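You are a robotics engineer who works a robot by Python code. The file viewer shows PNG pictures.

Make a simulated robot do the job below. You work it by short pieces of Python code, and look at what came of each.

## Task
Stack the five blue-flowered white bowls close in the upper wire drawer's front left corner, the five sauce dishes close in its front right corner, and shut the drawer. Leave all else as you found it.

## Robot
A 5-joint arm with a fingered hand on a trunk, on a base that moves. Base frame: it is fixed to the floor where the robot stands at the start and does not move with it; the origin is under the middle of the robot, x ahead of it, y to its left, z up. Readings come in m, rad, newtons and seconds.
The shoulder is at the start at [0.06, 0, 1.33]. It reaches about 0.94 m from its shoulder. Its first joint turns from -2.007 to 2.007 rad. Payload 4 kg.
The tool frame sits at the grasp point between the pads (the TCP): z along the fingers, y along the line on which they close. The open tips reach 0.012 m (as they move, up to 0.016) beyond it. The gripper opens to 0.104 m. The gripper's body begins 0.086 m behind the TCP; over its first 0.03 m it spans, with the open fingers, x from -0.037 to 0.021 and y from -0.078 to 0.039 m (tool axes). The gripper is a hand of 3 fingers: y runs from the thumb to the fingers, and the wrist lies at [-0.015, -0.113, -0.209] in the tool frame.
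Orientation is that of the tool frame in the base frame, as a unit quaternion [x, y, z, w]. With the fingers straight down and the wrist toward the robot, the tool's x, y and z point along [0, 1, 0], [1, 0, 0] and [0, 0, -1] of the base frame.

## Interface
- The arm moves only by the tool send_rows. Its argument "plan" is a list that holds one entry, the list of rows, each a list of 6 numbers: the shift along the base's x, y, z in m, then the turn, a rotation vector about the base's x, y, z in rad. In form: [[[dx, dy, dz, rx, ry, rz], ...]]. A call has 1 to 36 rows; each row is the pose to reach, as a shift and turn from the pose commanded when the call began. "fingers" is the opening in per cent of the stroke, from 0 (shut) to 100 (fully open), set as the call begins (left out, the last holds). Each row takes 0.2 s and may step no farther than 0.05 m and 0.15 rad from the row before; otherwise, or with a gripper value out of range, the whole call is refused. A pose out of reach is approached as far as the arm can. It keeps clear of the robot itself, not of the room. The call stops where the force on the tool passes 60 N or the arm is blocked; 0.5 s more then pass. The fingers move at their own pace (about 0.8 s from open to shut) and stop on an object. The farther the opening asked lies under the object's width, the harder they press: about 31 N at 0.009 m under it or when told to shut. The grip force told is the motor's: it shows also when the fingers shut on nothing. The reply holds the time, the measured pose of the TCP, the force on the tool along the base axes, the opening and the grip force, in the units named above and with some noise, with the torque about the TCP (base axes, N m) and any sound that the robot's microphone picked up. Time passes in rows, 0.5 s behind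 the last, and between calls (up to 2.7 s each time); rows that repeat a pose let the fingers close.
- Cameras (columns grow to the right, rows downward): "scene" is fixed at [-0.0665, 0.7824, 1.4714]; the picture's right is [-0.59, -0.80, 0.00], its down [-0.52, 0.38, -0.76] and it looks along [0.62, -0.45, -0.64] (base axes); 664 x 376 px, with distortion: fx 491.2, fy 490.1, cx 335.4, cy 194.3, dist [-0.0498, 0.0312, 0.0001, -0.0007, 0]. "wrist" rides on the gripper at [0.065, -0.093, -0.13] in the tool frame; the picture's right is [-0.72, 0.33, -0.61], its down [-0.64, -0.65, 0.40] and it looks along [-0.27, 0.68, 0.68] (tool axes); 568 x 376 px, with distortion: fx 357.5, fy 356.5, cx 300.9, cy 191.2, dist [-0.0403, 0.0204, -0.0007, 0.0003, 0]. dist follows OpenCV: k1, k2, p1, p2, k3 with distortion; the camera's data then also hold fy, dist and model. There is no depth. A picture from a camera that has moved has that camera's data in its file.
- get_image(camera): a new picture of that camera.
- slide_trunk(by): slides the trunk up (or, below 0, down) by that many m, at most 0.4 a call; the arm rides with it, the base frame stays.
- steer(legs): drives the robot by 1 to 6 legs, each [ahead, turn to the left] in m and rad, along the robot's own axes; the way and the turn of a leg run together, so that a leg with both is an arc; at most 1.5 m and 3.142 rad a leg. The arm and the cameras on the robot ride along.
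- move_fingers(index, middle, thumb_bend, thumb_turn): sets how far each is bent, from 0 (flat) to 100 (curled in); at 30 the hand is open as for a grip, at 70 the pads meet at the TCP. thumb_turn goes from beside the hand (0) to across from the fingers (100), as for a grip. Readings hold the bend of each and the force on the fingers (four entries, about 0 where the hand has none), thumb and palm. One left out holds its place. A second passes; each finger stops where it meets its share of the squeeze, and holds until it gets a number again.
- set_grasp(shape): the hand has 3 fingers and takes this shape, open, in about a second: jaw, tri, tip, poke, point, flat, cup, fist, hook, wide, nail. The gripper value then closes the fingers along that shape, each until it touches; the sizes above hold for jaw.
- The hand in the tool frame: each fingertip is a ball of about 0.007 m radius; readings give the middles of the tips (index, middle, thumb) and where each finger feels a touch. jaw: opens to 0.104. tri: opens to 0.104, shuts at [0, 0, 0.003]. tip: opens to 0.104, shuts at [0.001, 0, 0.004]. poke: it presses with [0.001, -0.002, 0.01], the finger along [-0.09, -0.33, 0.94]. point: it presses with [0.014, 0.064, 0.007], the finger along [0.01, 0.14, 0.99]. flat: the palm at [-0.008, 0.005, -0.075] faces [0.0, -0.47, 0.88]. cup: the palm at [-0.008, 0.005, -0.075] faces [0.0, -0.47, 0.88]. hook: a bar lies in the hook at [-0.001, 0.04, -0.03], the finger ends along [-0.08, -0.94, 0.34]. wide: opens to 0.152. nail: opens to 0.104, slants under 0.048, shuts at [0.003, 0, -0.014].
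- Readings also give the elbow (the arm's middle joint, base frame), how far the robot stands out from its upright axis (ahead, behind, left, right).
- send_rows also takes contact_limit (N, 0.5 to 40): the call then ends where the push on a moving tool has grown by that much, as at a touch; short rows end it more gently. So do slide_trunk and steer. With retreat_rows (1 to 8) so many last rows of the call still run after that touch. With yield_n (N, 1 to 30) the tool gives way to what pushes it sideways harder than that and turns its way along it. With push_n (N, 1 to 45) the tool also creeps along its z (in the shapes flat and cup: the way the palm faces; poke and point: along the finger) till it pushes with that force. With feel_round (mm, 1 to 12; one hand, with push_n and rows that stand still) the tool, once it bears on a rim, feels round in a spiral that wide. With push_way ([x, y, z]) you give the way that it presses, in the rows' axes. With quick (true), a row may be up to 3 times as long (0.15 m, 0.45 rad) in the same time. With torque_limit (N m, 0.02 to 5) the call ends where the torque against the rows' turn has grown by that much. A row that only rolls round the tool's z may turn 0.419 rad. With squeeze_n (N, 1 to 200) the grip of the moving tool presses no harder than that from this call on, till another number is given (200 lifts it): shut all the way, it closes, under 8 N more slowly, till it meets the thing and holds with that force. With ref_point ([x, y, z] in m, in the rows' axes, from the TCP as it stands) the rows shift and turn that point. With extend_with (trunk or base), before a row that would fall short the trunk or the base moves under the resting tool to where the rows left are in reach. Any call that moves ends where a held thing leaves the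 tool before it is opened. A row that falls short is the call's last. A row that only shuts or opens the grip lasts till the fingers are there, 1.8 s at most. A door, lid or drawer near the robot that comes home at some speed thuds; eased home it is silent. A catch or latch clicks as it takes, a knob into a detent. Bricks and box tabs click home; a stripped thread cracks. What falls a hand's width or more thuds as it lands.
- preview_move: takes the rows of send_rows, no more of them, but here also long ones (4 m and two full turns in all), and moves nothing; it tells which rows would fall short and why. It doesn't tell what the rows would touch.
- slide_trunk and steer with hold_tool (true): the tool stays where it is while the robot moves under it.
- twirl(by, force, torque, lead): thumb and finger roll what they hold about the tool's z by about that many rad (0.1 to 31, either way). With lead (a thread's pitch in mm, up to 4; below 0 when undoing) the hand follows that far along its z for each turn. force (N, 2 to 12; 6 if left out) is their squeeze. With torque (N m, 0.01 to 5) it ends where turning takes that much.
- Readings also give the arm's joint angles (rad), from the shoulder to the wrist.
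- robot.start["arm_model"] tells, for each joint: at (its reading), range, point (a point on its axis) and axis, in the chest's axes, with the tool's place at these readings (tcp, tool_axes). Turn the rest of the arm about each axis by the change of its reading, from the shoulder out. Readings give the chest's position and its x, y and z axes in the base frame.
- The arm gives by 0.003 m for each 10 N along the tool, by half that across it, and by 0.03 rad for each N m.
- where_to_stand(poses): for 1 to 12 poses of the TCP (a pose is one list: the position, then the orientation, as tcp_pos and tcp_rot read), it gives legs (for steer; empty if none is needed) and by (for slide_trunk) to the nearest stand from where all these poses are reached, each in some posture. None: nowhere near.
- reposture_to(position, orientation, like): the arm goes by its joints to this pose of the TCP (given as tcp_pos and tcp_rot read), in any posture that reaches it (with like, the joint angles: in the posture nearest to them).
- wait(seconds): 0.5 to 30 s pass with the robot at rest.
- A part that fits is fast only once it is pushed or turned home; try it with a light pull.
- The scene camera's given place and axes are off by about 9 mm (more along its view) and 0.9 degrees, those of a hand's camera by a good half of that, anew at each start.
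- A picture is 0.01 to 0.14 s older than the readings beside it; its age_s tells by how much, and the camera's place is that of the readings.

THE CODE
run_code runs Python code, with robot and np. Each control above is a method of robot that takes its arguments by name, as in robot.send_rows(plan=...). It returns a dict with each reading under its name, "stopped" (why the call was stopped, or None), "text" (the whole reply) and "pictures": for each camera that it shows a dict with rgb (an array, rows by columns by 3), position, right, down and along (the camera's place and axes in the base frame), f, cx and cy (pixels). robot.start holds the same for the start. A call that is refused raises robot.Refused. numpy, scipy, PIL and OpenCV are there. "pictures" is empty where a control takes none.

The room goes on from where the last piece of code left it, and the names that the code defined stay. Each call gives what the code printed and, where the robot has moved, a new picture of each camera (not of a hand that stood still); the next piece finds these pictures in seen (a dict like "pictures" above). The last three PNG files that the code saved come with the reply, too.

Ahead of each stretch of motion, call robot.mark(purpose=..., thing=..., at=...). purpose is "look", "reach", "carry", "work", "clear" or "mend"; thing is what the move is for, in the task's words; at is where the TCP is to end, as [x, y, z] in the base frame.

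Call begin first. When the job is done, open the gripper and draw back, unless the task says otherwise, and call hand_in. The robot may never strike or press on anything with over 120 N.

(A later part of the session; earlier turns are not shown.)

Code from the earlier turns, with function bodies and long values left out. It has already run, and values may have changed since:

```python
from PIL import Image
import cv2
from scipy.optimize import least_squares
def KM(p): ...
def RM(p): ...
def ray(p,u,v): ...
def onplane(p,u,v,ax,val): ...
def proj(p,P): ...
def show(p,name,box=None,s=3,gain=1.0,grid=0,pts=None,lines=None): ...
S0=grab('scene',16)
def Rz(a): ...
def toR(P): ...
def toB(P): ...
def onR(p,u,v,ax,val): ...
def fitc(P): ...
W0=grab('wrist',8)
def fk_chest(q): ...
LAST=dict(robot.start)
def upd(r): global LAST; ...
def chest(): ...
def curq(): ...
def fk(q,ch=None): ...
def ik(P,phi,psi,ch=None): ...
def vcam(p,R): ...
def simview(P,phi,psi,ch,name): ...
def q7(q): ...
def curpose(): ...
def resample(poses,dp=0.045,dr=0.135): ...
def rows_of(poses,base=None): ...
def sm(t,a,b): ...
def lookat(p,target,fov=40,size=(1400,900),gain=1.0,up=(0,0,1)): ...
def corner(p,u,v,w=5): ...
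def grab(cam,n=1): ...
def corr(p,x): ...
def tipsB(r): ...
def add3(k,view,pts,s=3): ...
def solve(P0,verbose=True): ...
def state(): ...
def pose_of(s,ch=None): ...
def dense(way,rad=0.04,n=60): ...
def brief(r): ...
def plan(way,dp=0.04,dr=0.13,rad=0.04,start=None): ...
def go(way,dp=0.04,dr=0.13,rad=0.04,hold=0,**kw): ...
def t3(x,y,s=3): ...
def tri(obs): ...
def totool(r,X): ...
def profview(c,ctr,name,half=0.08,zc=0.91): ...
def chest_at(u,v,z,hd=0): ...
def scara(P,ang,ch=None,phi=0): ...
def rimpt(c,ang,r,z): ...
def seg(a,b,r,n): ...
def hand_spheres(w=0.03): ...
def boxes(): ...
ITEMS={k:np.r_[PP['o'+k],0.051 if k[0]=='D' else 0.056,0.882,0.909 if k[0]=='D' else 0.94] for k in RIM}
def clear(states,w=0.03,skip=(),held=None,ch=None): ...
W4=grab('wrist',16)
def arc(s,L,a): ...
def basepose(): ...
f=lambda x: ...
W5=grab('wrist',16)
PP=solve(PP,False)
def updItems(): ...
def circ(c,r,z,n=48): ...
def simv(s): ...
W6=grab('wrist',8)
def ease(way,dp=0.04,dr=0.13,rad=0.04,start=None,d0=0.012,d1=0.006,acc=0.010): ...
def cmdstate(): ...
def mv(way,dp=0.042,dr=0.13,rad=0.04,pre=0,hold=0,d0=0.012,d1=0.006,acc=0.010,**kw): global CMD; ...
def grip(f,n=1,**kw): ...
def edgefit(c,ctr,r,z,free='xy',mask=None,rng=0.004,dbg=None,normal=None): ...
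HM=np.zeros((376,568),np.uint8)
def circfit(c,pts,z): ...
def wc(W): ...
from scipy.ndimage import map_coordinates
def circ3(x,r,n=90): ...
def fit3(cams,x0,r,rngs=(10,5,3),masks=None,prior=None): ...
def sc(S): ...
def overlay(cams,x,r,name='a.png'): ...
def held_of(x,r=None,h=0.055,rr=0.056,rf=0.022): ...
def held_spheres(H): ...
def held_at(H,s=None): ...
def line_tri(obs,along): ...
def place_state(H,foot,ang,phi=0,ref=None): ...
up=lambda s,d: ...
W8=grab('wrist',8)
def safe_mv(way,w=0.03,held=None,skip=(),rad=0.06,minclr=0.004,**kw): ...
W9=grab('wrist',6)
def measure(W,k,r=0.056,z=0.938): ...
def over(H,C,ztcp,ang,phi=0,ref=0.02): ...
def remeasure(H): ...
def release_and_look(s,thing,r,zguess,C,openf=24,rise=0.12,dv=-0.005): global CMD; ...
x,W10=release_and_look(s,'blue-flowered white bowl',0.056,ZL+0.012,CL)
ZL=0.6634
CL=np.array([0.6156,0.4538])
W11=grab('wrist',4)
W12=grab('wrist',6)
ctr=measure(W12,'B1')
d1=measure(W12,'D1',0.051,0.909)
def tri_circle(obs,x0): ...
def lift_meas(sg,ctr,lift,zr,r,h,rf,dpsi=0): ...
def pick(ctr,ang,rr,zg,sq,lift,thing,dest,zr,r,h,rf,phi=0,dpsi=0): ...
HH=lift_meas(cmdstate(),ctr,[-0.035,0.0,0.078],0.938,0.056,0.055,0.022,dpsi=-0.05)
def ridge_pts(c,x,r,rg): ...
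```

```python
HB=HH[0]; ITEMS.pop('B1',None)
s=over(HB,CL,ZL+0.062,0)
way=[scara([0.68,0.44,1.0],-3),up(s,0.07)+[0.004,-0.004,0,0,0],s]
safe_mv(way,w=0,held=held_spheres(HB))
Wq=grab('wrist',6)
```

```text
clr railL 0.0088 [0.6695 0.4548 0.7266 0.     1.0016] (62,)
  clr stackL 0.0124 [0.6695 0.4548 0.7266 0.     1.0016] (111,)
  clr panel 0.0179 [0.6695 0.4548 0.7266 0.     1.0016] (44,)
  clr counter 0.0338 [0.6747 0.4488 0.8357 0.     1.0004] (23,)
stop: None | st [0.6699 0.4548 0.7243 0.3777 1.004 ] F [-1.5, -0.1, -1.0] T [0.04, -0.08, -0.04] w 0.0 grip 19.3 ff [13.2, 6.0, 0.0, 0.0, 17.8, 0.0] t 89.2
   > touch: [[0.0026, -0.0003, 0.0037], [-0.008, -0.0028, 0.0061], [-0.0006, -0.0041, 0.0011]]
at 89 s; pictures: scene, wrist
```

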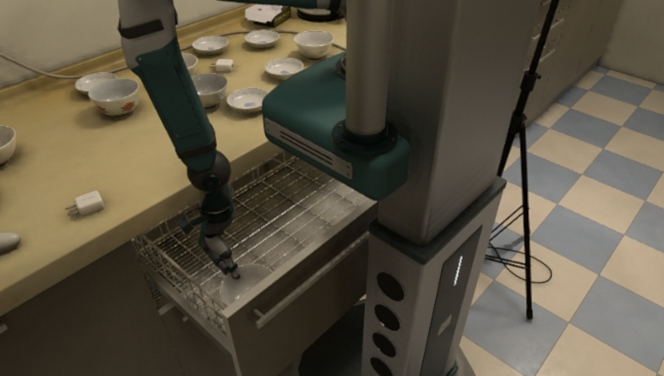

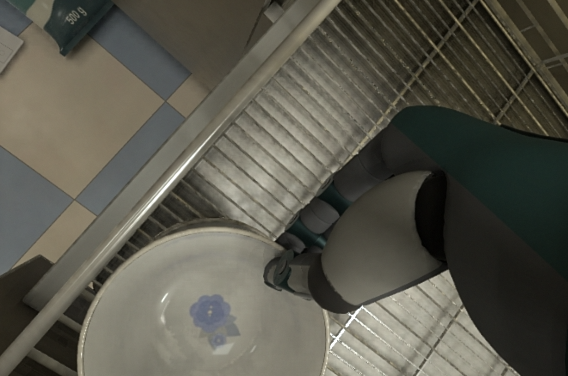

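```python
def fitR(c,x0,rg_,prior=None,rngs=(6,3,2)):
    x=np.array(x0,float)
    for rg in rngs:
        obs=ridge_pts(c,x,rg_,rg)
        I=np.array([o[0] for o in obs]); Pp=np.array([o[1] for o in obs]); Nn=np.array([o[2] for o in obs])
        def res(x): return np.r_[((proj(c,toB(circ3(x,rg_,150)[0]))[I]-Pp)*Nn).sum(1),prior(x) if prior else []]
        s=least_squares(res,x,loss='cauchy',f_scale=0.3,x_scale=[.001,.001,.001,.02,.02]); x=s.x
    return x,np.median(abs(s.fun)),len(obs)
def remeasure(H,W=None):
    W=W or grab('wrist',6); c,n=held_at(H); x0=np.r_[c,-n[1],n[0]]; pr=lambda x:(x[3:]-x0[3:])/0.15
    x,e,nn=fit3([wc(W)],x0,H['r'],rngs=(12,6,3),prior=pr); print('held was',c,np.degrees(x0[3:]),'edge',x[:3],np.degrees(x[3:]),e,nn)
    x,e,nn=fitR(wc(W),x,H['r']-0.0025,pr); print('ridge',x[:3],np.degrees(x[3:]),e,nn,'rel',x[:3]-state()[:3])
    overlay([wc(W)],x,H['r']-0.0025)
    return held_of(x,h=H['h'],rr=H['r'],rf=H['rf'])
HB=remeasure(HB,Wq); print(HB, LAST['fingertips'])
print(fitR(wc(W10),np.r_[CL,ZL,0,0],0.0535)); print(fitR(wc(W8),np.r_[CL,0.651,0,0],0.0535))
```

```text
held was [0.6157 0.455  0.7298] [-3.0395 -1.157 ] edge [0.6148 0.4587 0.7298] [-1.4081  1.6695] 0.16152106472179928 38
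ridge [0.6152 0.4592 0.7333] [-5.0936  0.9229] 0.018522963545957456 56 rel [-0.0547  0.0043  0.009 ]
{'c': array([ 0.0042, -0.0492,  0.0255]), 'n': array([ 0.0922, -0.5829, -0.8073]), 'h': 0.055, 'r': 0.056, 'rf': 0.022} [[0.0028, 0.0042, 0.0022], [-0.0096, 0.0018, 0.0042], [-0.0005, -0.0075, 0.0022]]
(array([ 0.6157,  0.4534,  0.6641,  0.0261, -0.0432]), np.float64(0.008374257557809246), 120)
(array([0.6152, 0.4542, 0.6514, 0.0079, 0.0037]), np.float64(0.16893337793678959), 125)
at 89 s; pictures: a.png
```

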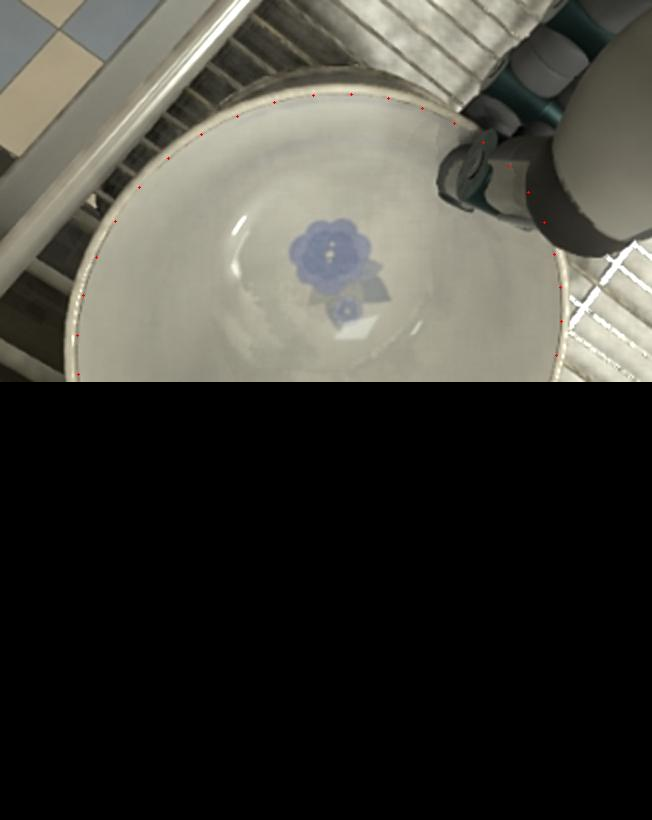

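```python
def best_phi(H,C,z,ang,lim=6):
    ph=np.arange(-lim,lim+.1,0.5); t=[np.hypot(*held_at(H,over(H,C,z,ang,p))[1][:2]) for p in ph]; i=int(np.argmin(t)); print('phi',ph[i],'tilt left',np.degrees(t[i])); return ph[i]
def release_and_look(s,thing,r,zguess,C,ang=0,openf=24,rise=0.12,dv=-0.005,out=0.003,upw=0.003):
    robot.mark(purpose='clear',thing=thing,at=[float(v) for v in toB(up(s,rise)[:3])])
    a=np.radians(ang); s2=s+[out*np.cos(a),out*np.sin(a),upw,0,0]
    mv([s2],d0=0.002,d1=0.002,acc=0,dp=0.002,fingers=openf)
    Wr=grab('wrist',2)
    mv([up(s2,0.04),scara(s2[:3]+[0.003,dv,rise],ang)],d0=0.008,fingers=30)
    W=grab('wrist',8)
    x,e,nn=fit3([wc(W)],np.r_[C,zguess,0,0],r,rngs=(8,4,3)); print('top rim',x[:3],'tilt',np.degrees(x[3:]),e,nn)
    x,e,nn=fitR(wc(W),x,r-0.0025,rngs=(3,2)); print('ridge',x[:3],'tilt',np.degrees(x[3:]),e,nn)
    show(W,'a.png',(60,150,380,376),s=4,gain=1.3,pts=proj(wc(W),toB(circ3(x,r)[0]))); Image.fromarray(Wr['rgb']).save('b.png')
    return x,W
ZL=0.664; CL=np.array([0.6157,0.4536])
ph=best_phi(HB,CL,0.686,0,lim=4); s=over(HB,CL,0.6855,0,ph); print(s)
way=[up(s,0.02),s]; clear(dense([cmdstate()]+way)[::10],w=0,held=held_spheres(HB),skip=('stackL',))
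r=mv(way,dp=0.005,d0=0.005,d1=0.003,contact_limit=2.5,rad=0.01)
x,W13=release_and_look(cmdstate(),'blue-flowered white bowl',0.056,ZL+0.0125,CL)
```

```text
phi 4.0 tilt left 2.2023885554767686
[0.6703 0.4506 0.6855 4.     0.991 ]
  clr railL 0.0047 [0.6695 0.4549 0.7254 0.     1.0016] (62,)
  clr panel 0.0173 [0.6695 0.4549 0.7254 0.     1.0016] (44,)
  clr counter 0.042 [0.6695 0.4549 0.7254 0.     1.0016] (38,)
  clr floor 0.0476 [0.6703 0.4506 0.6863 4.     0.991 ] (112,)
stop: None | st [0.6707 0.452  0.6864 4.3311 0.995 ] F [0.0, -0.6, -1.8] T [0.01, -0.08, 0.03] w 0.0 grip 19.1 ff [10.0, 7.6, 0.1, 0.1, 17.0, 0.0] t 92.0
   > touch: [[0.0065, -0.0009, 0.005], [-0.011, -0.0004, 0.0053], [-0.0013, -0.0029, 0.0007]]
stop: None | st [0.6725 0.4512 0.6881 4.102  0.997 ] F [0.0, 0.1, 0.5] T [-0.02, 0.01, 0.02] w 0.0249 grip 0.1 ff [0.1, 0.1, 0.1, 0.0, 0.1, 0.1] t 93.1
stop: None | st [0.6747 0.4466 0.8086 0.1485 0.974 ] F [0.0, 0.1, -1.2] T [0.01, 0.0, -0.01] w 0.0308 grip 0.1 ff [0.1, 0.0, 0.0, 0.1, 0.0, 0.0] t 95.0
top rim [0.6135 0.453  0.6788] tilt [ 0.7059 -3.3513] 0.13405422898909053 80
ridge [0.6135 0.453  0.679 ] tilt [ 0.9867 -3.445 ] 0.18159833127100145 120
at 95 s; pictures: scene, wrist, a.png, b.png
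```

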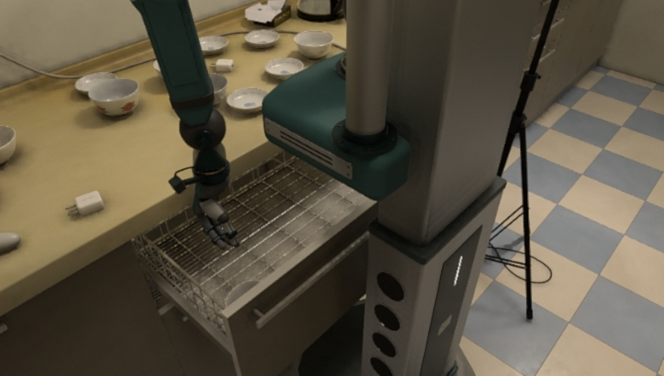

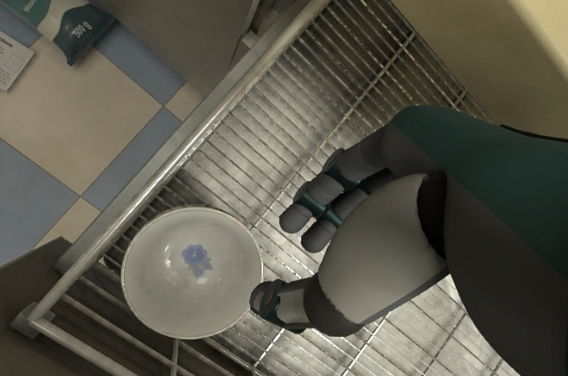

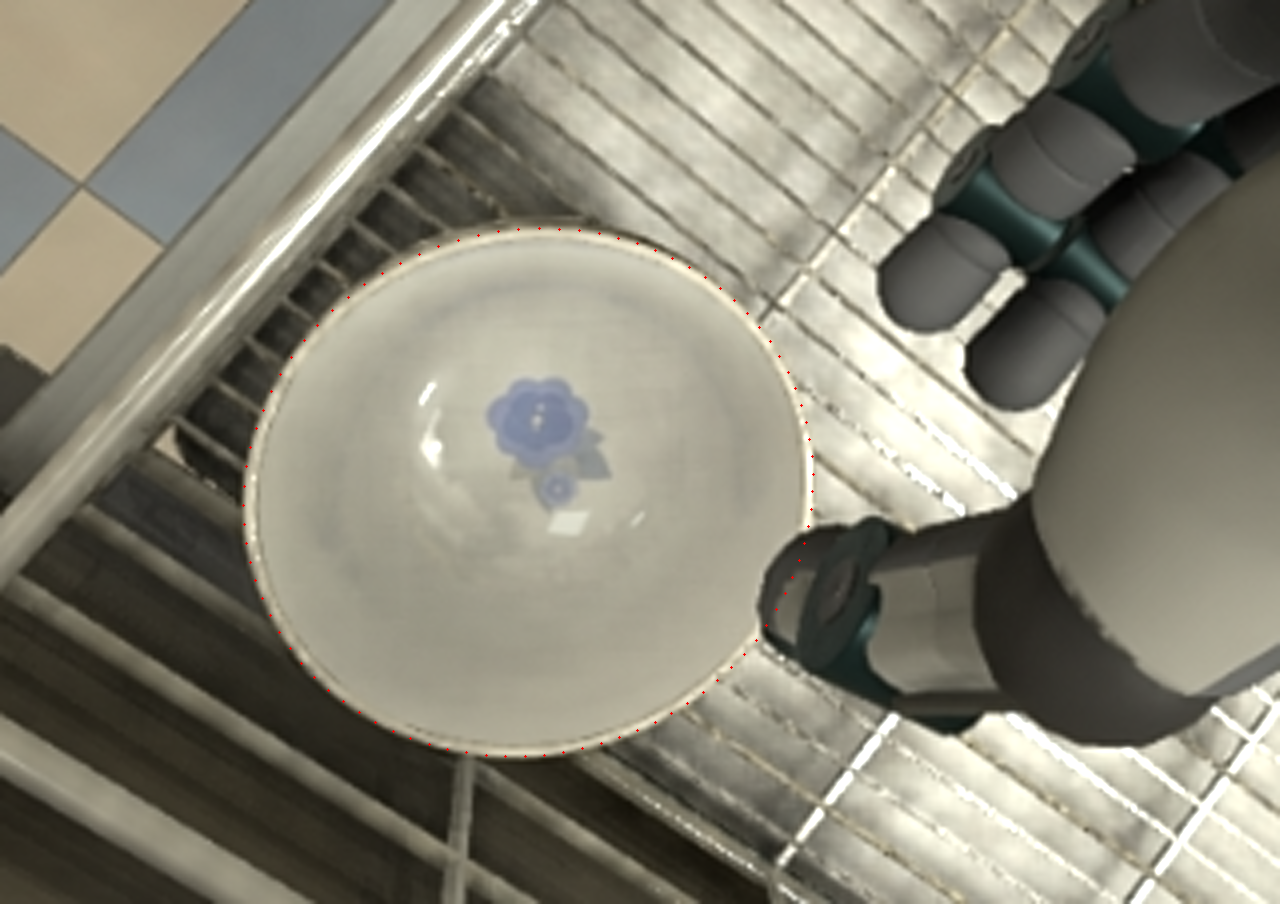

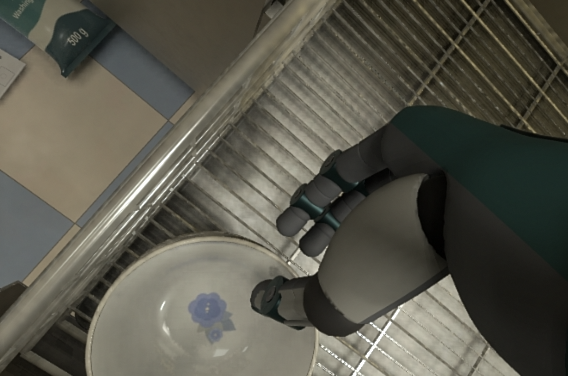

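```python
def col(W,x,y,s=3,k=2):
    u,v=[int(round(t)) for t in t3(x,y,s)]; m=W['f32'][v-k:v+k+1,u-k:u+k+1].reshape(-1,3).mean(0); return (m.round(0),round(m[1]/m[0],3),round(m[2]/m[0],3))
print('B10 in',col(W5,1190,1010),col(W5,1210,1030,k=1),col(W5,1165,1005,k=1),'out',col(W5,1205,960))
print('B7 in',col(W5,620,200),col(W5,700,310),col(W5,600,150),'out',col(W5,740,170))
print('B9 in',col(W5,860,490),col(W5,890,530),'out',col(W5,930,425))
print('B2 in',col(W5,960,200),col(W5,1100,340),col(W5,980,80))
print('W4 B1',col(W4,290,335,k=1),'B7',col(W4,432,498,k=1),'B2',col(W4,520,500,k=1),'B9',col(W4,572,630,k=1),'B3',col(W4,420,260,k=1))
ZL=0.679; CL=np.array([0.6140,0.4532]); ITEMS['stackL']=np.r_[CL,0.056,0.596,ZL]
ims=[simv(scara(rimpt(PP['oB6'],a,0.0515,1.04),a)) for a in (-60,-90,-120,-150)]
Image.fromarray(np.vstack([np.hstack(ims[:2]),np.hstack(ims[2:])])).save('a.png')
show(W4,'b.png',(190,220,330,350),s=8,gain=1.3)
```

```text
B10 in (array([149., 144., 124.], dtype=float32), np.float32(0.967), np.float32(0.83)) (array([141., 136., 116.], dtype=float32), np.float32(0.959), np.float32(0.817)) (array([159., 154., 134.], dtype=float32), np.float32(0.969), np.float32(0.844)) out (array([122., 115.,  91.], dtype=float32), np.float32(0.94), np.float32(0.744))
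B7 in (array([164., 159., 139.], dtype=float32), np.float32(0.968), np.float32(0.845)) (array([171., 167., 147.], dtype=float32), np.float32(0.972), np.float32(0.856)) (array([153., 148., 128.], dtype=float32), np.float32(0.966), np.float32(0.833)) out (array([142., 133., 105.], dtype=float32), np.float32(0.94), np.float32(0.738))
B9 in (array([162., 157., 138.], dtype=float32), np.float32(0.968), np.float32(0.849)) (array([167., 162., 143.], dtype=float32), np.float32(0.969), np.float32(0.855)) out (array([135., 128., 104.], dtype=float32), np.float32(0.947), np.float32(0.768))
B2 in (array([178., 176., 160.], dtype=float32), np.float32(0.987), np.float32(0.896)) (array([175., 173., 158.], dtype=float32), np.float32(0.988), np.float32(0.901)) (array([168., 165., 150.], dtype=float32), np.float32(0.985), np.float32(0.892))
W4 B1 (array([179., 177., 160.], dtype=float32), np.float32(0.986), np.float32(0.894)) B7 (array([175., 169., 149.], dtype=float32), np.float32(0.968), np.float32(0.85)) B2 (array([181., 177., 162.], dtype=float32), np.float32(0.981), np.float32(0.894)) B9 (array([174., 169., 149.], dtype=float32), np.float32(0.969), np.float32(0.852)) B3 (array([186., 183., 167.], dtype=float32), np.float32(0.985), np.float32(0.897))
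[ 1.0349 -0.182   1.04    0.      0.365 ] True
[ 1.0092 -0.1889  1.04    0.      0.8363] True
[ 0.9834 -0.182   1.04    0.      1.3359] True
[ 0.9646 -0.1631  1.04    0.      1.8767] True
at 95 s; pictures: a.png, b.png
```

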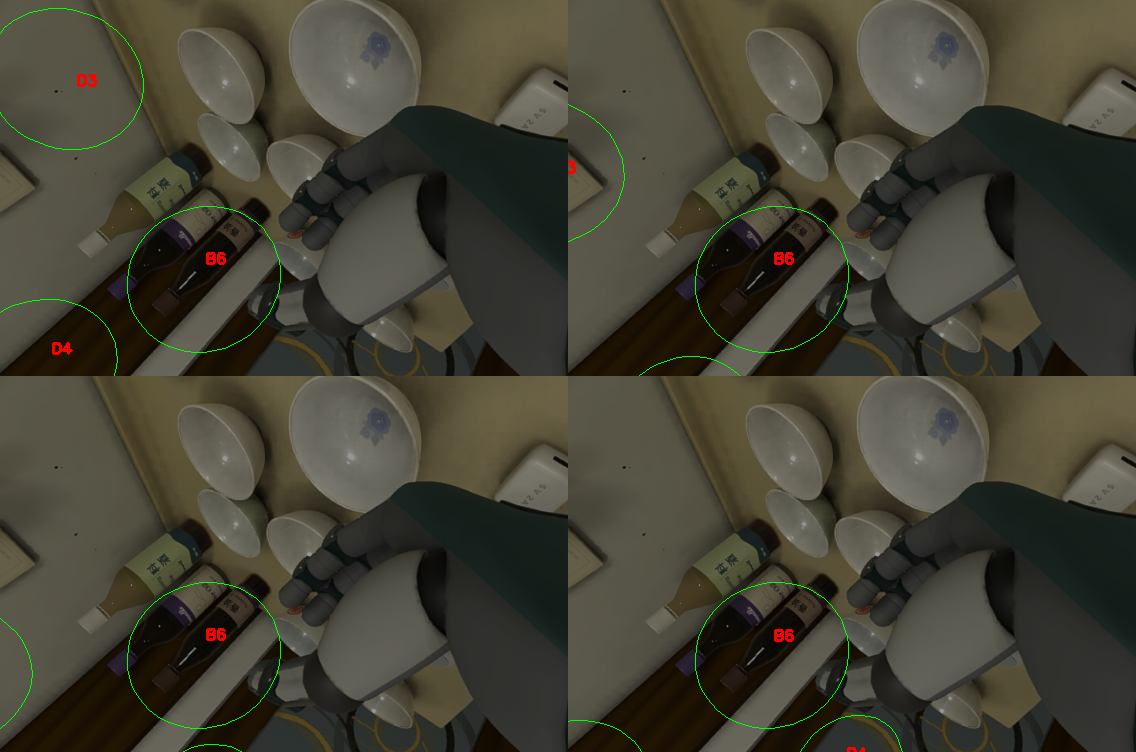

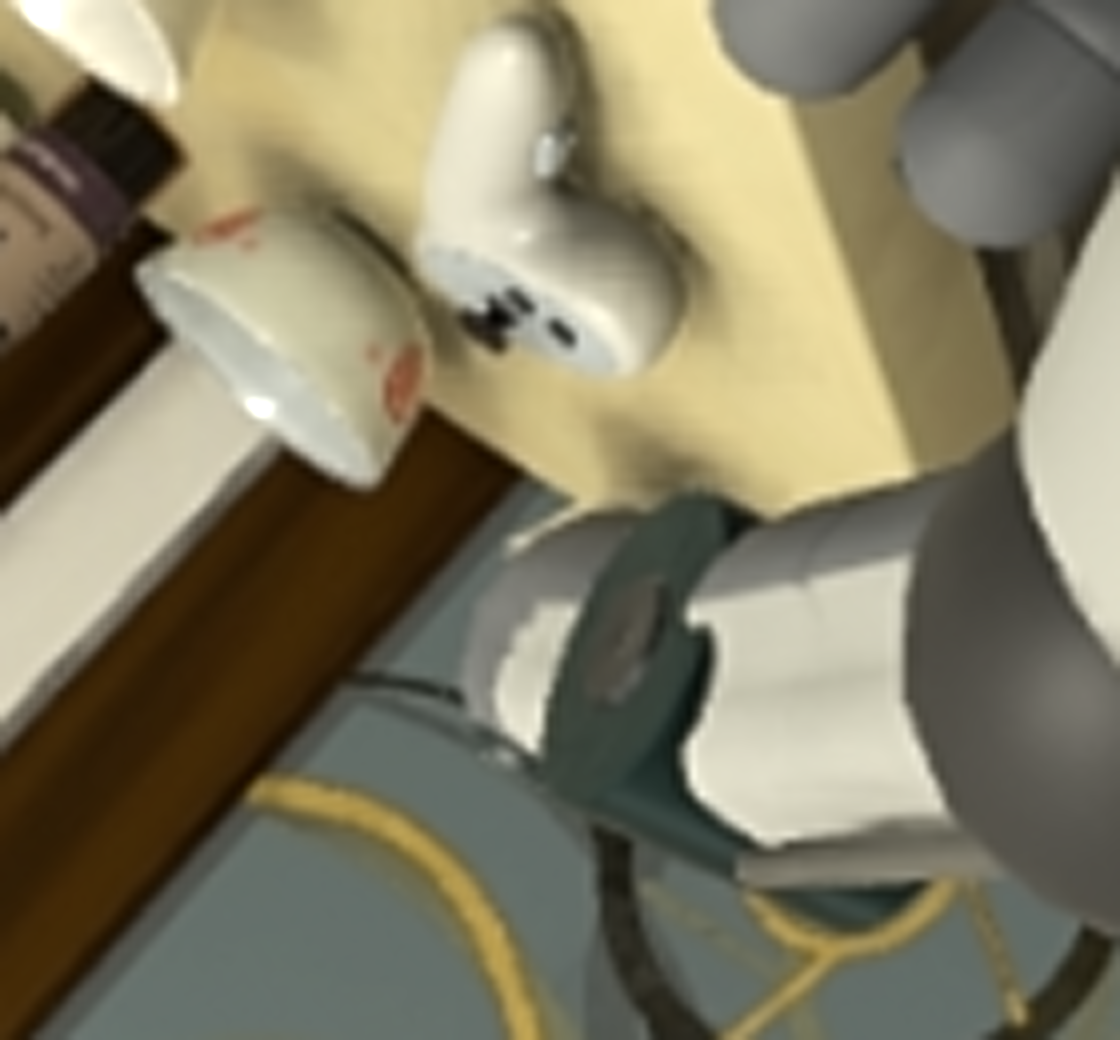

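```python
G=toB(np.array([[u,v,0.92] for u in (0.87,1.0,1.15,1.3) for v in (-0.3,-0.45,-0.6,-0.8,-1.0,-1.3,-1.7,-2.2)]))
def visible(s,G):
    p,R,q,ok,_=pose_of(s)
    if not ok: return None
    c=corr(vcam(p,R),PP['wc']); z=(G-c['position'])@np.array(c['along']); U=proj(c,G)
    cc=(G-c['position'])@RM(c); inside=(z>0.05)&(np.hypot(cc[:,0],cc[:,1])<1.3*z)&(U[:,0]>10)&(U[:,0]<558)&(U[:,1]>10)&(U[:,1]<366)
    Ui=np.clip(U,0,[567,375]).astype(int); return inside&(HM[Ui[:,1],Ui[:,0]]==0)
out=[]
for P in ([0.9,-0.12,1.12],[0.95,-0.2,1.12],[0.85,-0.2,1.15]):
  for phi in range(10,71,10):
    for psi in np.arange(-0.6,3.0,0.2):
        s=np.r_[P,phi,psi]; v=visible(s,G)
        if v is not None: out.append((v.sum(),s))
out.sort(key=lambda t:(-t[0],t[1][3]))
for n,s in out[:14]: print(n,s)
for ph in (20,30,40): print([ (n,s) for n,s in out if s[3]==ph][:2])
```

```text
28 [ 0.85 -0.2   1.15 60.    0.8 ]
28 [ 0.85 -0.2   1.15 70.    1.2 ]
27 [ 0.85 -0.2   1.15 50.    0.4 ]
26 [ 0.85 -0.2   1.15 70.    1.  ]
25 [ 0.85 -0.2   1.15 40.    0.2 ]
25 [ 0.85 -0.2   1.15 50.    0.6 ]
25 [ 0.85 -0.2   1.15 60.    0.6 ]
24 [ 0.85 -0.2   1.15 60.    1.  ]
23 [ 0.9  -0.12  1.12 50.    0.6 ]
23 [ 0.9  -0.12  1.12 60.    0.8 ]
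22 [ 0.95 -0.2   1.12 40.    0.4 ]
22 [ 0.85 -0.2   1.15 40.    0.4 ]
22 [ 0.95 -0.2   1.12 50.    0.6 ]
22 [ 0.95 -0.2   1.12 60.    0.8 ]
[(np.int64(11), array([ 0.85, -0.2 ,  1.15, 20.  ,  0.  ])), (np.int64(10), array([ 0.85, -0.2 ,  1.15, 20.  , -0.2 ]))]
[(np.int64(17), array([ 0.85, -0.2 ,  1.15, 30.  ,  0.2 ])), (np.int64(16), array([ 0.85, -0.2 ,  1.15, 30.  ,  0.  ]))]
[(np.int64(25), array([ 0.85, -0.2 ,  1.15, 40.  ,  0.2 ])), (np.int64(22), array([ 0.95, -0.2 ,  1.12, 40.  ,  0.4 ]))]
at 95 s; pictures: none, as the robot has not moved
```

```python
s=np.array([0.89,-0.21,1.13,45,0.45]); print(visible(s,G).reshape(4,-1).astype(int))
robot.mark(purpose='look',thing='fifth blue-flowered white bowl',at=[float(v) for v in toB(s[:3])])
safe_mv([scara([0.70,0.43,1.0],-5),np.array([0.90,0.15,1.08,18,0.7]),s],rad=0.12)
W14=grab('wrist',12)
show(W14,'a.png',None,s=3,gain=1.2,grid=20)
```

```text
[[0 0 0 0 0 1 1 1]
 [1 1 1 1 1 1 1 1]
 [1 1 1 1 1 1 1 1]
 [1 1 1 1 1 1 1 1]]
  clr UNREACH -1 [ 0.8321  0.2451  1.0528 11.8857  0.7867] ()
  clr counter 0.0281 [0.6803 0.443  0.841  0.     0.9636] (23,)
Traceback (most recent call last):
  File "code48", line 4, in <module>
    safe_mv([scara([0.70,0.43,1.0],-5),np.array([0.90,0.15,1.08,18,0.7]),s],rad=0.12)
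    ~~~~~~~^^^^^^^^^^^^^^^^^^^^^^^^^^^^^^^^^^^^^^^^^^^^^^^^^^^^^^^^^^^^^^^^^^^^^^^^^^
  File "code33", line 4, in safe_mv
    ps=ease(way,rad=rad,start=cmdstate()); t=robot.preview_move(plan=[rows_of(ps[:36])])['text']
  File "code26", line 7, in ease
    if not ok: raise Exception(f'unreachable {s} {q}')
               ^^^^^^^^^^^^^^^^^^^^^^^^^^^^^^^^^^^^^^^
Exception: unreachable [0.7377 0.3767 1.0094 3.4547 0.9066] [-0.6523  0.1395  2.5661  0.3757  0.9066]
at 95 s; pictures: none, as the robot has not moved
```

```python
def shoulder(): c,A=chest(); return toR(c+A@[0.06,0,0])
def polar(s0,s1,n=8,bulge=0.0,zb=0.0):
    S=shoulder()[:2]; a=np.array(s0,float); b=np.array(s1,float); out=[]
    ra,rb=np.linalg.norm(a[:2]-S),np.linalg.norm(b[:2]-S); ta,tb=np.arctan2(*(a[:2]-S)[::-1]),np.arctan2(*(b[:2]-S)[::-1])
    for t in np.linspace(0,1,n+1)[1:]:
        s=a+(b-a)*t; k=4*t*(1-t); r=ra+(rb-ra)*t+bulge*k; th=ta+(tb-ta)*t; s[:2]=S+r*np.array([np.cos(th),np.sin(th)]); s[2]+=zb*k; out.append(s)
    return out
sA=scara([0.70,0.45,1.0],0)
safe_mv([sA]+polar(sA,s,bulge=0.03),rad=0.06)
W14=grab('wrist',12)
show(W14,'a.png',None,s=3,gain=1.2,grid=20)
```

```text
clr counter 0.0278 [0.6805 0.4464 0.8421 0.     0.9558] (23,)
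stop: None | st [ 0.8913 -0.2094  1.1288 45.1257  0.452 ] F [0.3, 0.4, 0.0] T [0.0, -0.01, -0.01] w 0.0308 grip 0.1 ff [0.1, 0.1, 0.0, 0.1, 0.0, 0.0] t 101.3
at 101 s; pictures: scene, wrist, a.png
```

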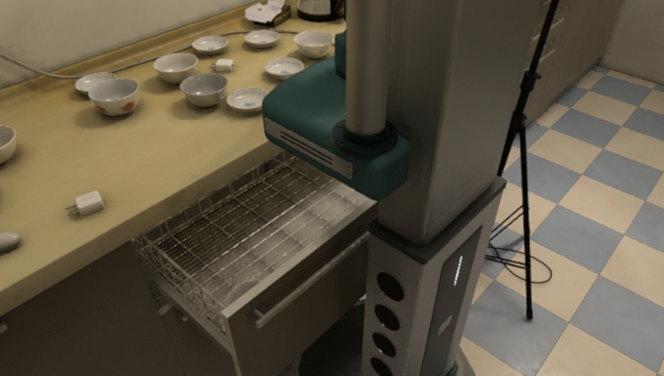

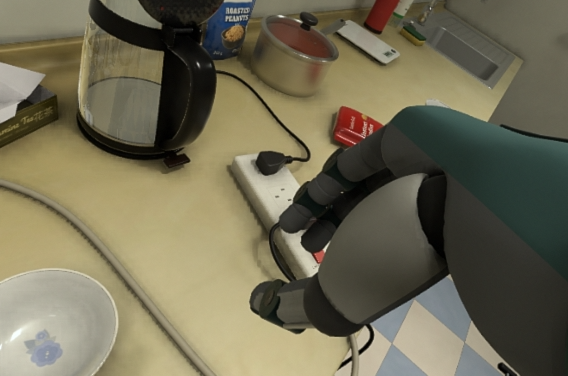

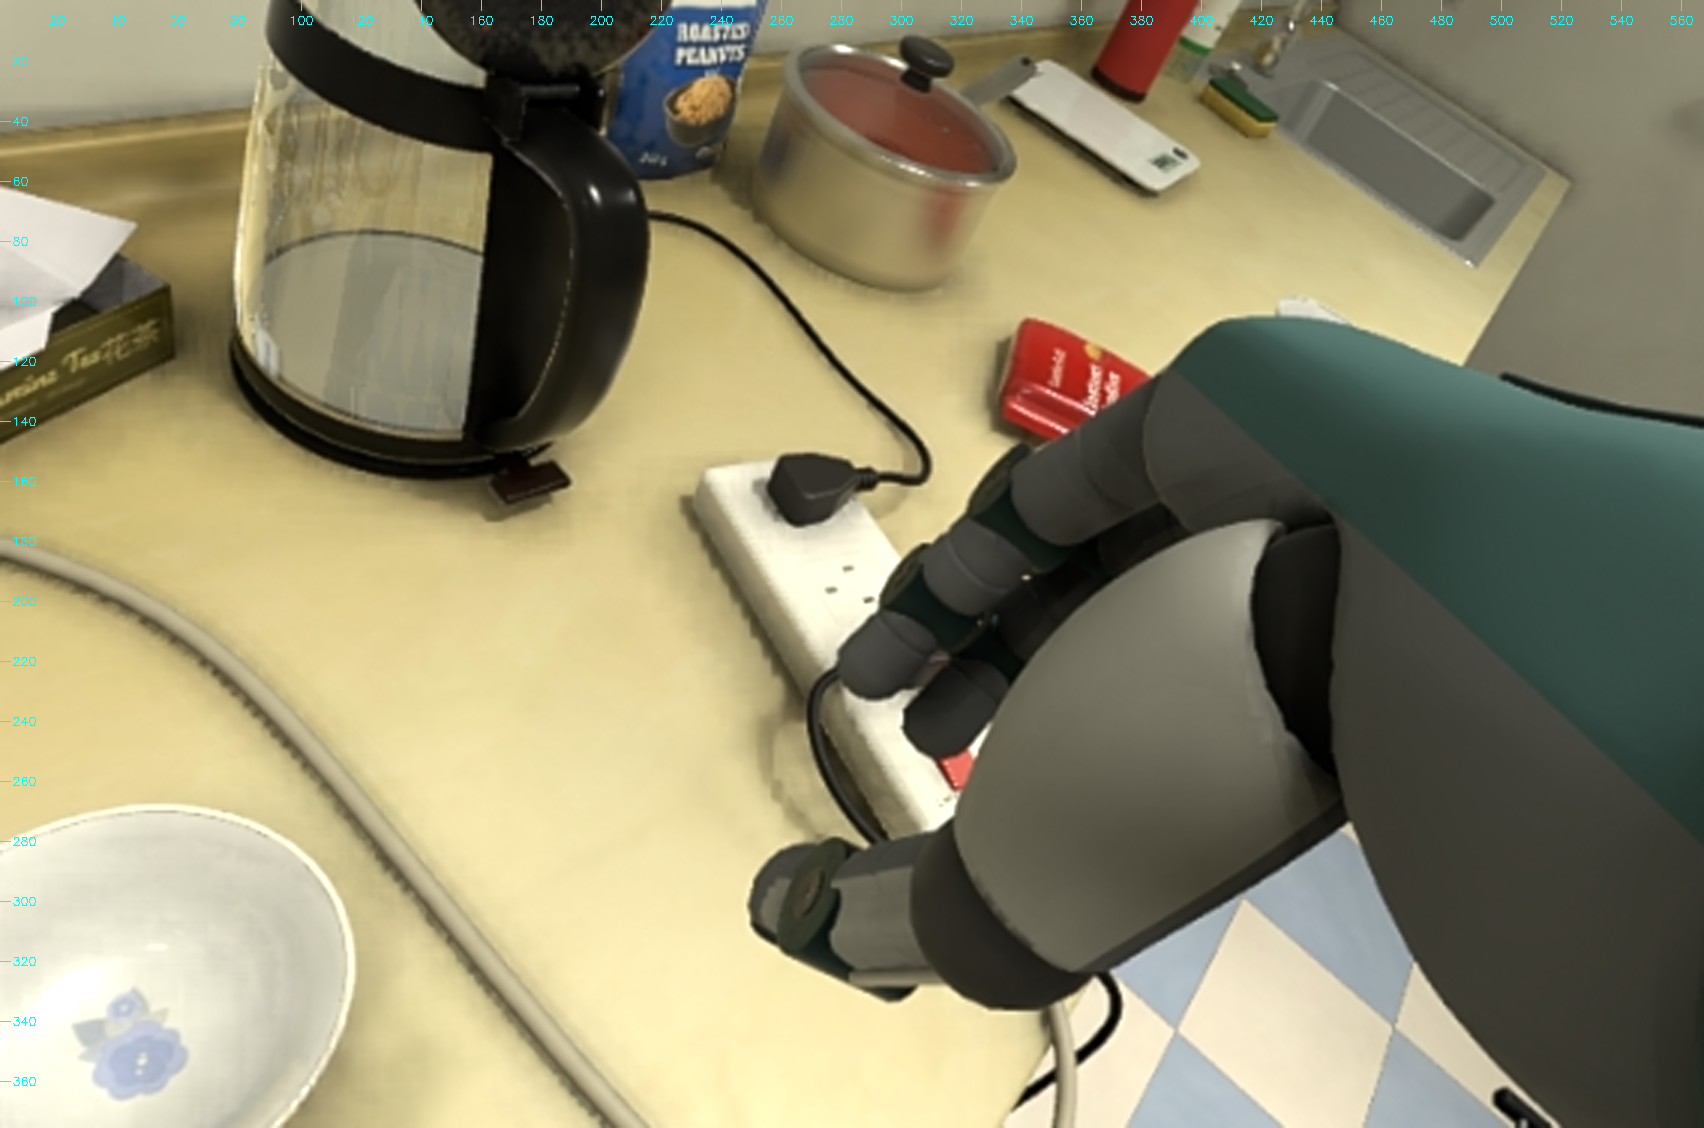

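```python
c=wc(W14)
for z in (0.885,0.938):
    P=onR(c,*t3(1300,305),2,z); print(P,proj(sc(S0),toB(P)))
print('sink',onR(c,*t3(1330,85),2,0.882),onR(c,*t3(1490,205),2,0.882),'end',onR(c,*t3(1570,180),2,0.882),'pot',onR(c,*t3(870,240),2,0.882),'kettle',onR(c,*t3(390,400),2,0.882),'tea',onR(c,*t3(172,355),2,0.882))
W14b=grab('wrist',24)
show(W14b,'a.png',(380,0,540,130),s=9,gain=1.15)
show(S0,'b.png',(400,0,664,70),s=7,gain=1.4)
show(W0,'c.png',(400,250,568,376),s=7,gain=1.6)
```

```text
[ 0.9564 -1.2215  0.885 ] [[509.1355 -24.1137]]
[ 0.945  -1.0671  0.938 ] [[496.085  -29.1475]]
sink [ 1.2236 -2.2175  0.882 ] [ 0.8783 -2.1405  0.882 ] end [ 0.7888 -2.7734  0.882 ] pot [ 1.216  -0.7898  0.882 ] kettle [ 1.2176 -0.3752  0.882 ] tea [ 1.2851 -0.3096  0.882 ]
at 101 s; pictures: a.png, b.png, c.png
```

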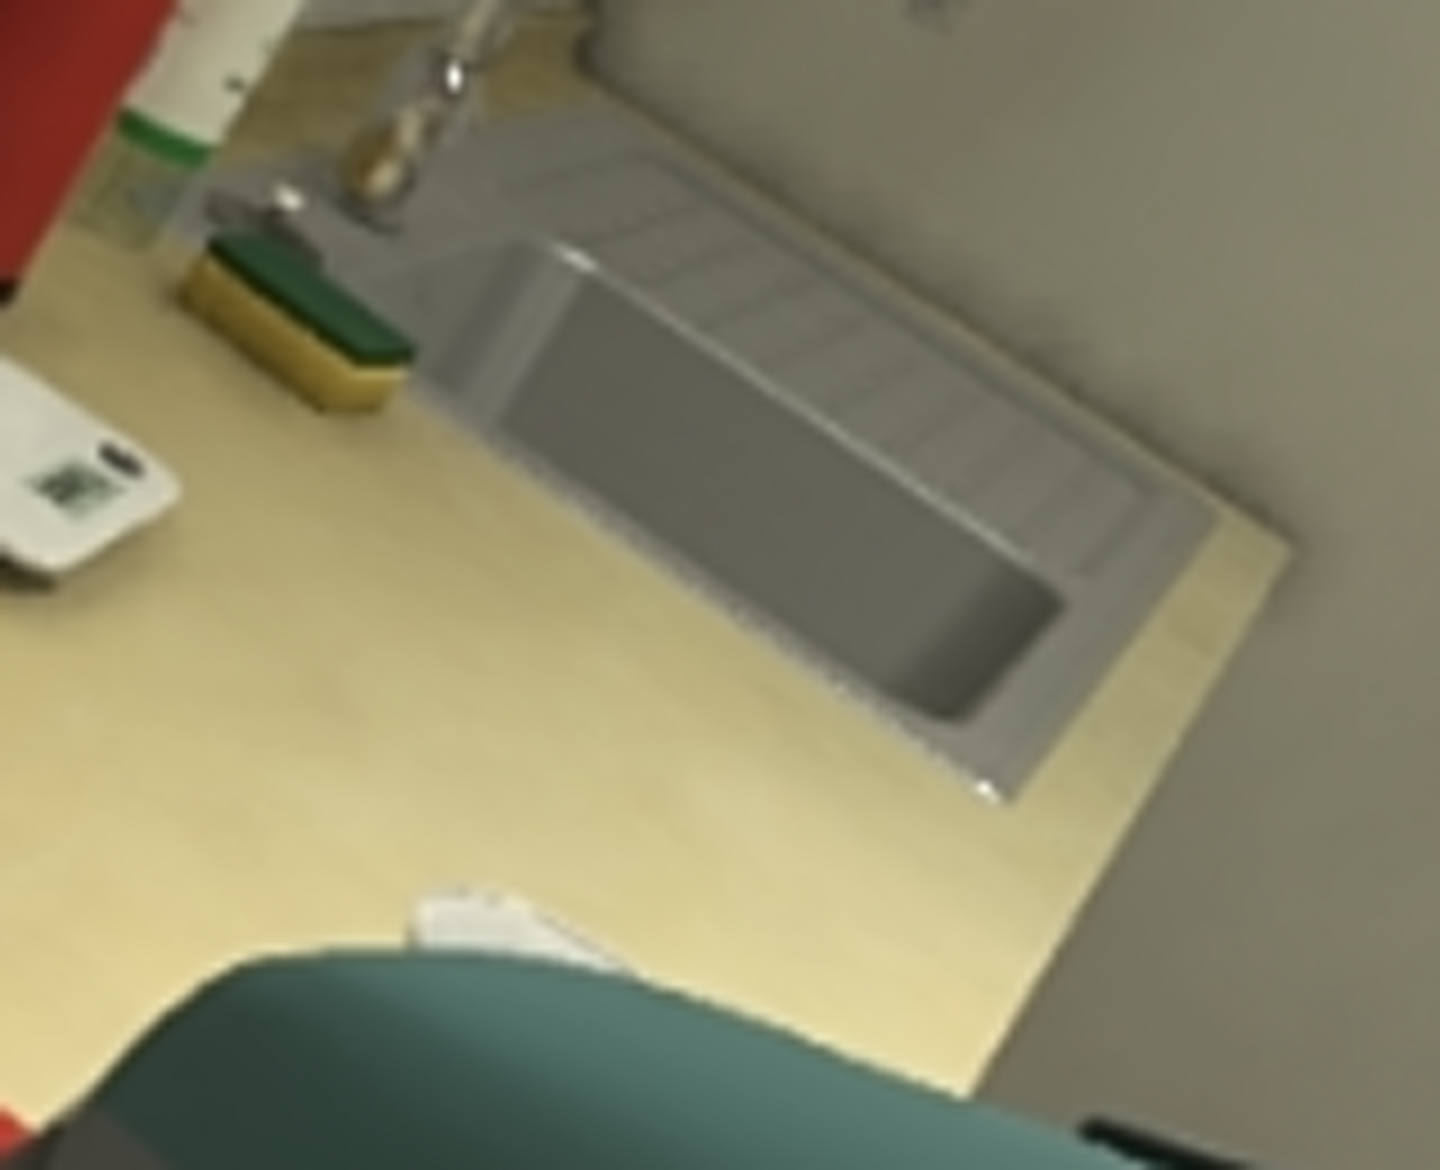

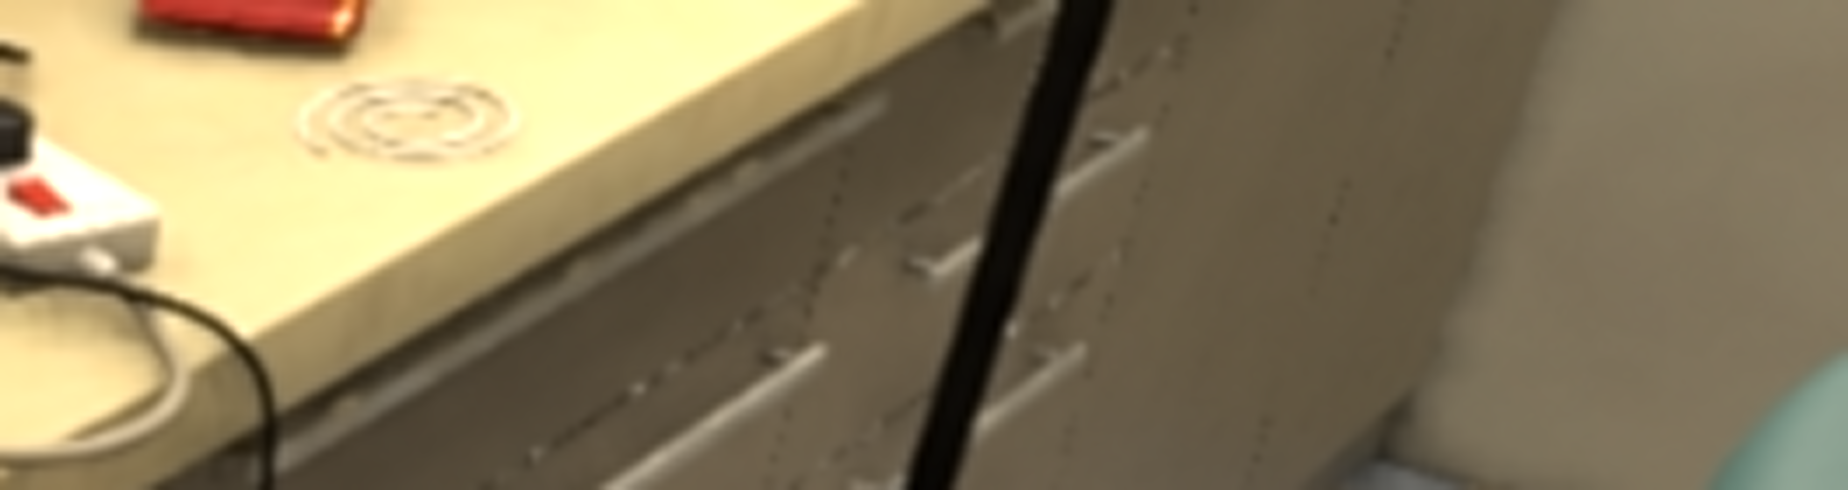

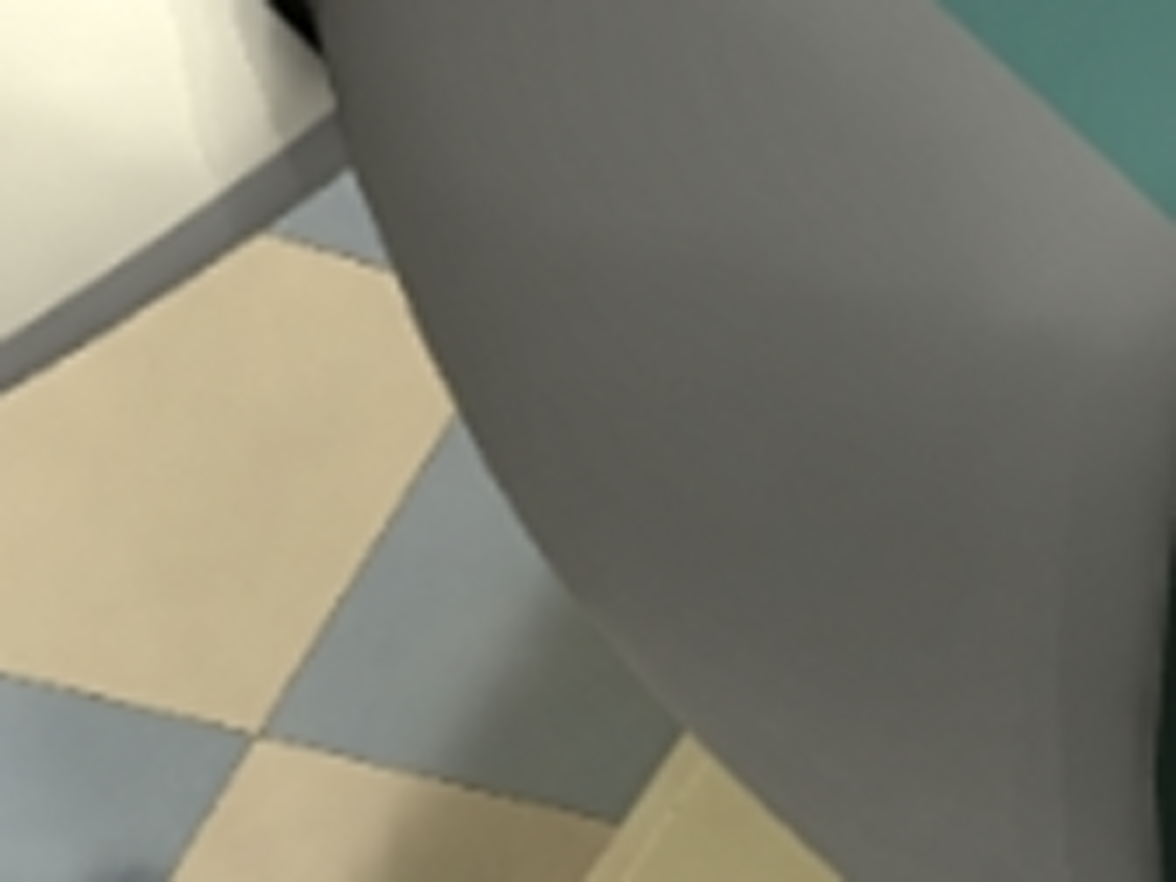

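```python
def topview(c,ctr,z,half=0.07,n=420,gain=1.25):
    a=np.linspace(-half,half,n); V,U=np.meshgrid(-a,-a); P=np.stack([ctr[0]+U,ctr[1]+V,z+0*U],-1)
    m=proj(c,toB(P.reshape(-1,3))).reshape(n,n,2).astype(np.float32)
    im=np.clip(cv2.remap(c['f32'],m[...,0],m[...,1],cv2.INTER_CUBIC)*gain,0,255).astype(np.uint8); cv2.circle(im,(n//2,n//2),int(0.015/half*n/2),(255,0,0),1); return im
ims=[topview(wc(W11),[1.1667,0.202],0.894),topview(wc(W9),[1.0138,0.2257],0.894),topview(wc(W6),PP['oB7'],0.894),topview(wc(W6),PP['oB9'],0.894),topview(wc(W6),[1.231,0.533],0.894),topview(wc(W11),[1.14,0.387],0.894)]
Image.fromarray(np.vstack([np.hstack(ims[:3]),np.hstack(ims[3:])])).save('a.png')
print('B4',col(W11,830,70,2),col(W11,900,90,2),'B1',col(W11,100,60,2),col(W11,150,250,2))
print('scene',[ (k,col(S0,*uv,s=1,k=1)) for k,uv in dict(B1=(35,100),B2=(52,153),B3=(150,122),B4=(172,60),B6=(310,36),B5=(200,82)).items()])
show(W14b,'b.png',(190,0,420,110),s=7,gain=1.2)
```

```text
B4 (array([153., 149., 130.], dtype=float32), np.float32(0.974), np.float32(0.853)) (array([86., 82., 67.], dtype=float32), np.float32(0.957), np.float32(0.787)) B1 (array([143., 140., 125.], dtype=float32), np.float32(0.979), np.float32(0.874)) (array([111., 109.,  95.], dtype=float32), np.float32(0.977), np.float32(0.857))
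scene [('B1', (array([147., 136., 117.], dtype=float32), np.float32(0.925), np.float32(0.798))), ('B2', (array([148., 138., 118.], dtype=float32), np.float32(0.928), np.float32(0.796))), ('B3', (array([153., 141., 122.], dtype=float32), np.float32(0.924), np.float32(0.799))), ('B4', (array([158., 144., 121.], dtype=float32), np.float32(0.911), np.float32(0.762))), ('B6', (array([162., 150., 131.], dtype=float32), np.float32(0.928), np.float32(0.809))), ('B5', (array([110., 102.,  89.], dtype=float32), np.float32(0.928), np.float32(0.809)))]
at 101 s; pictures: a.png, b.png
```

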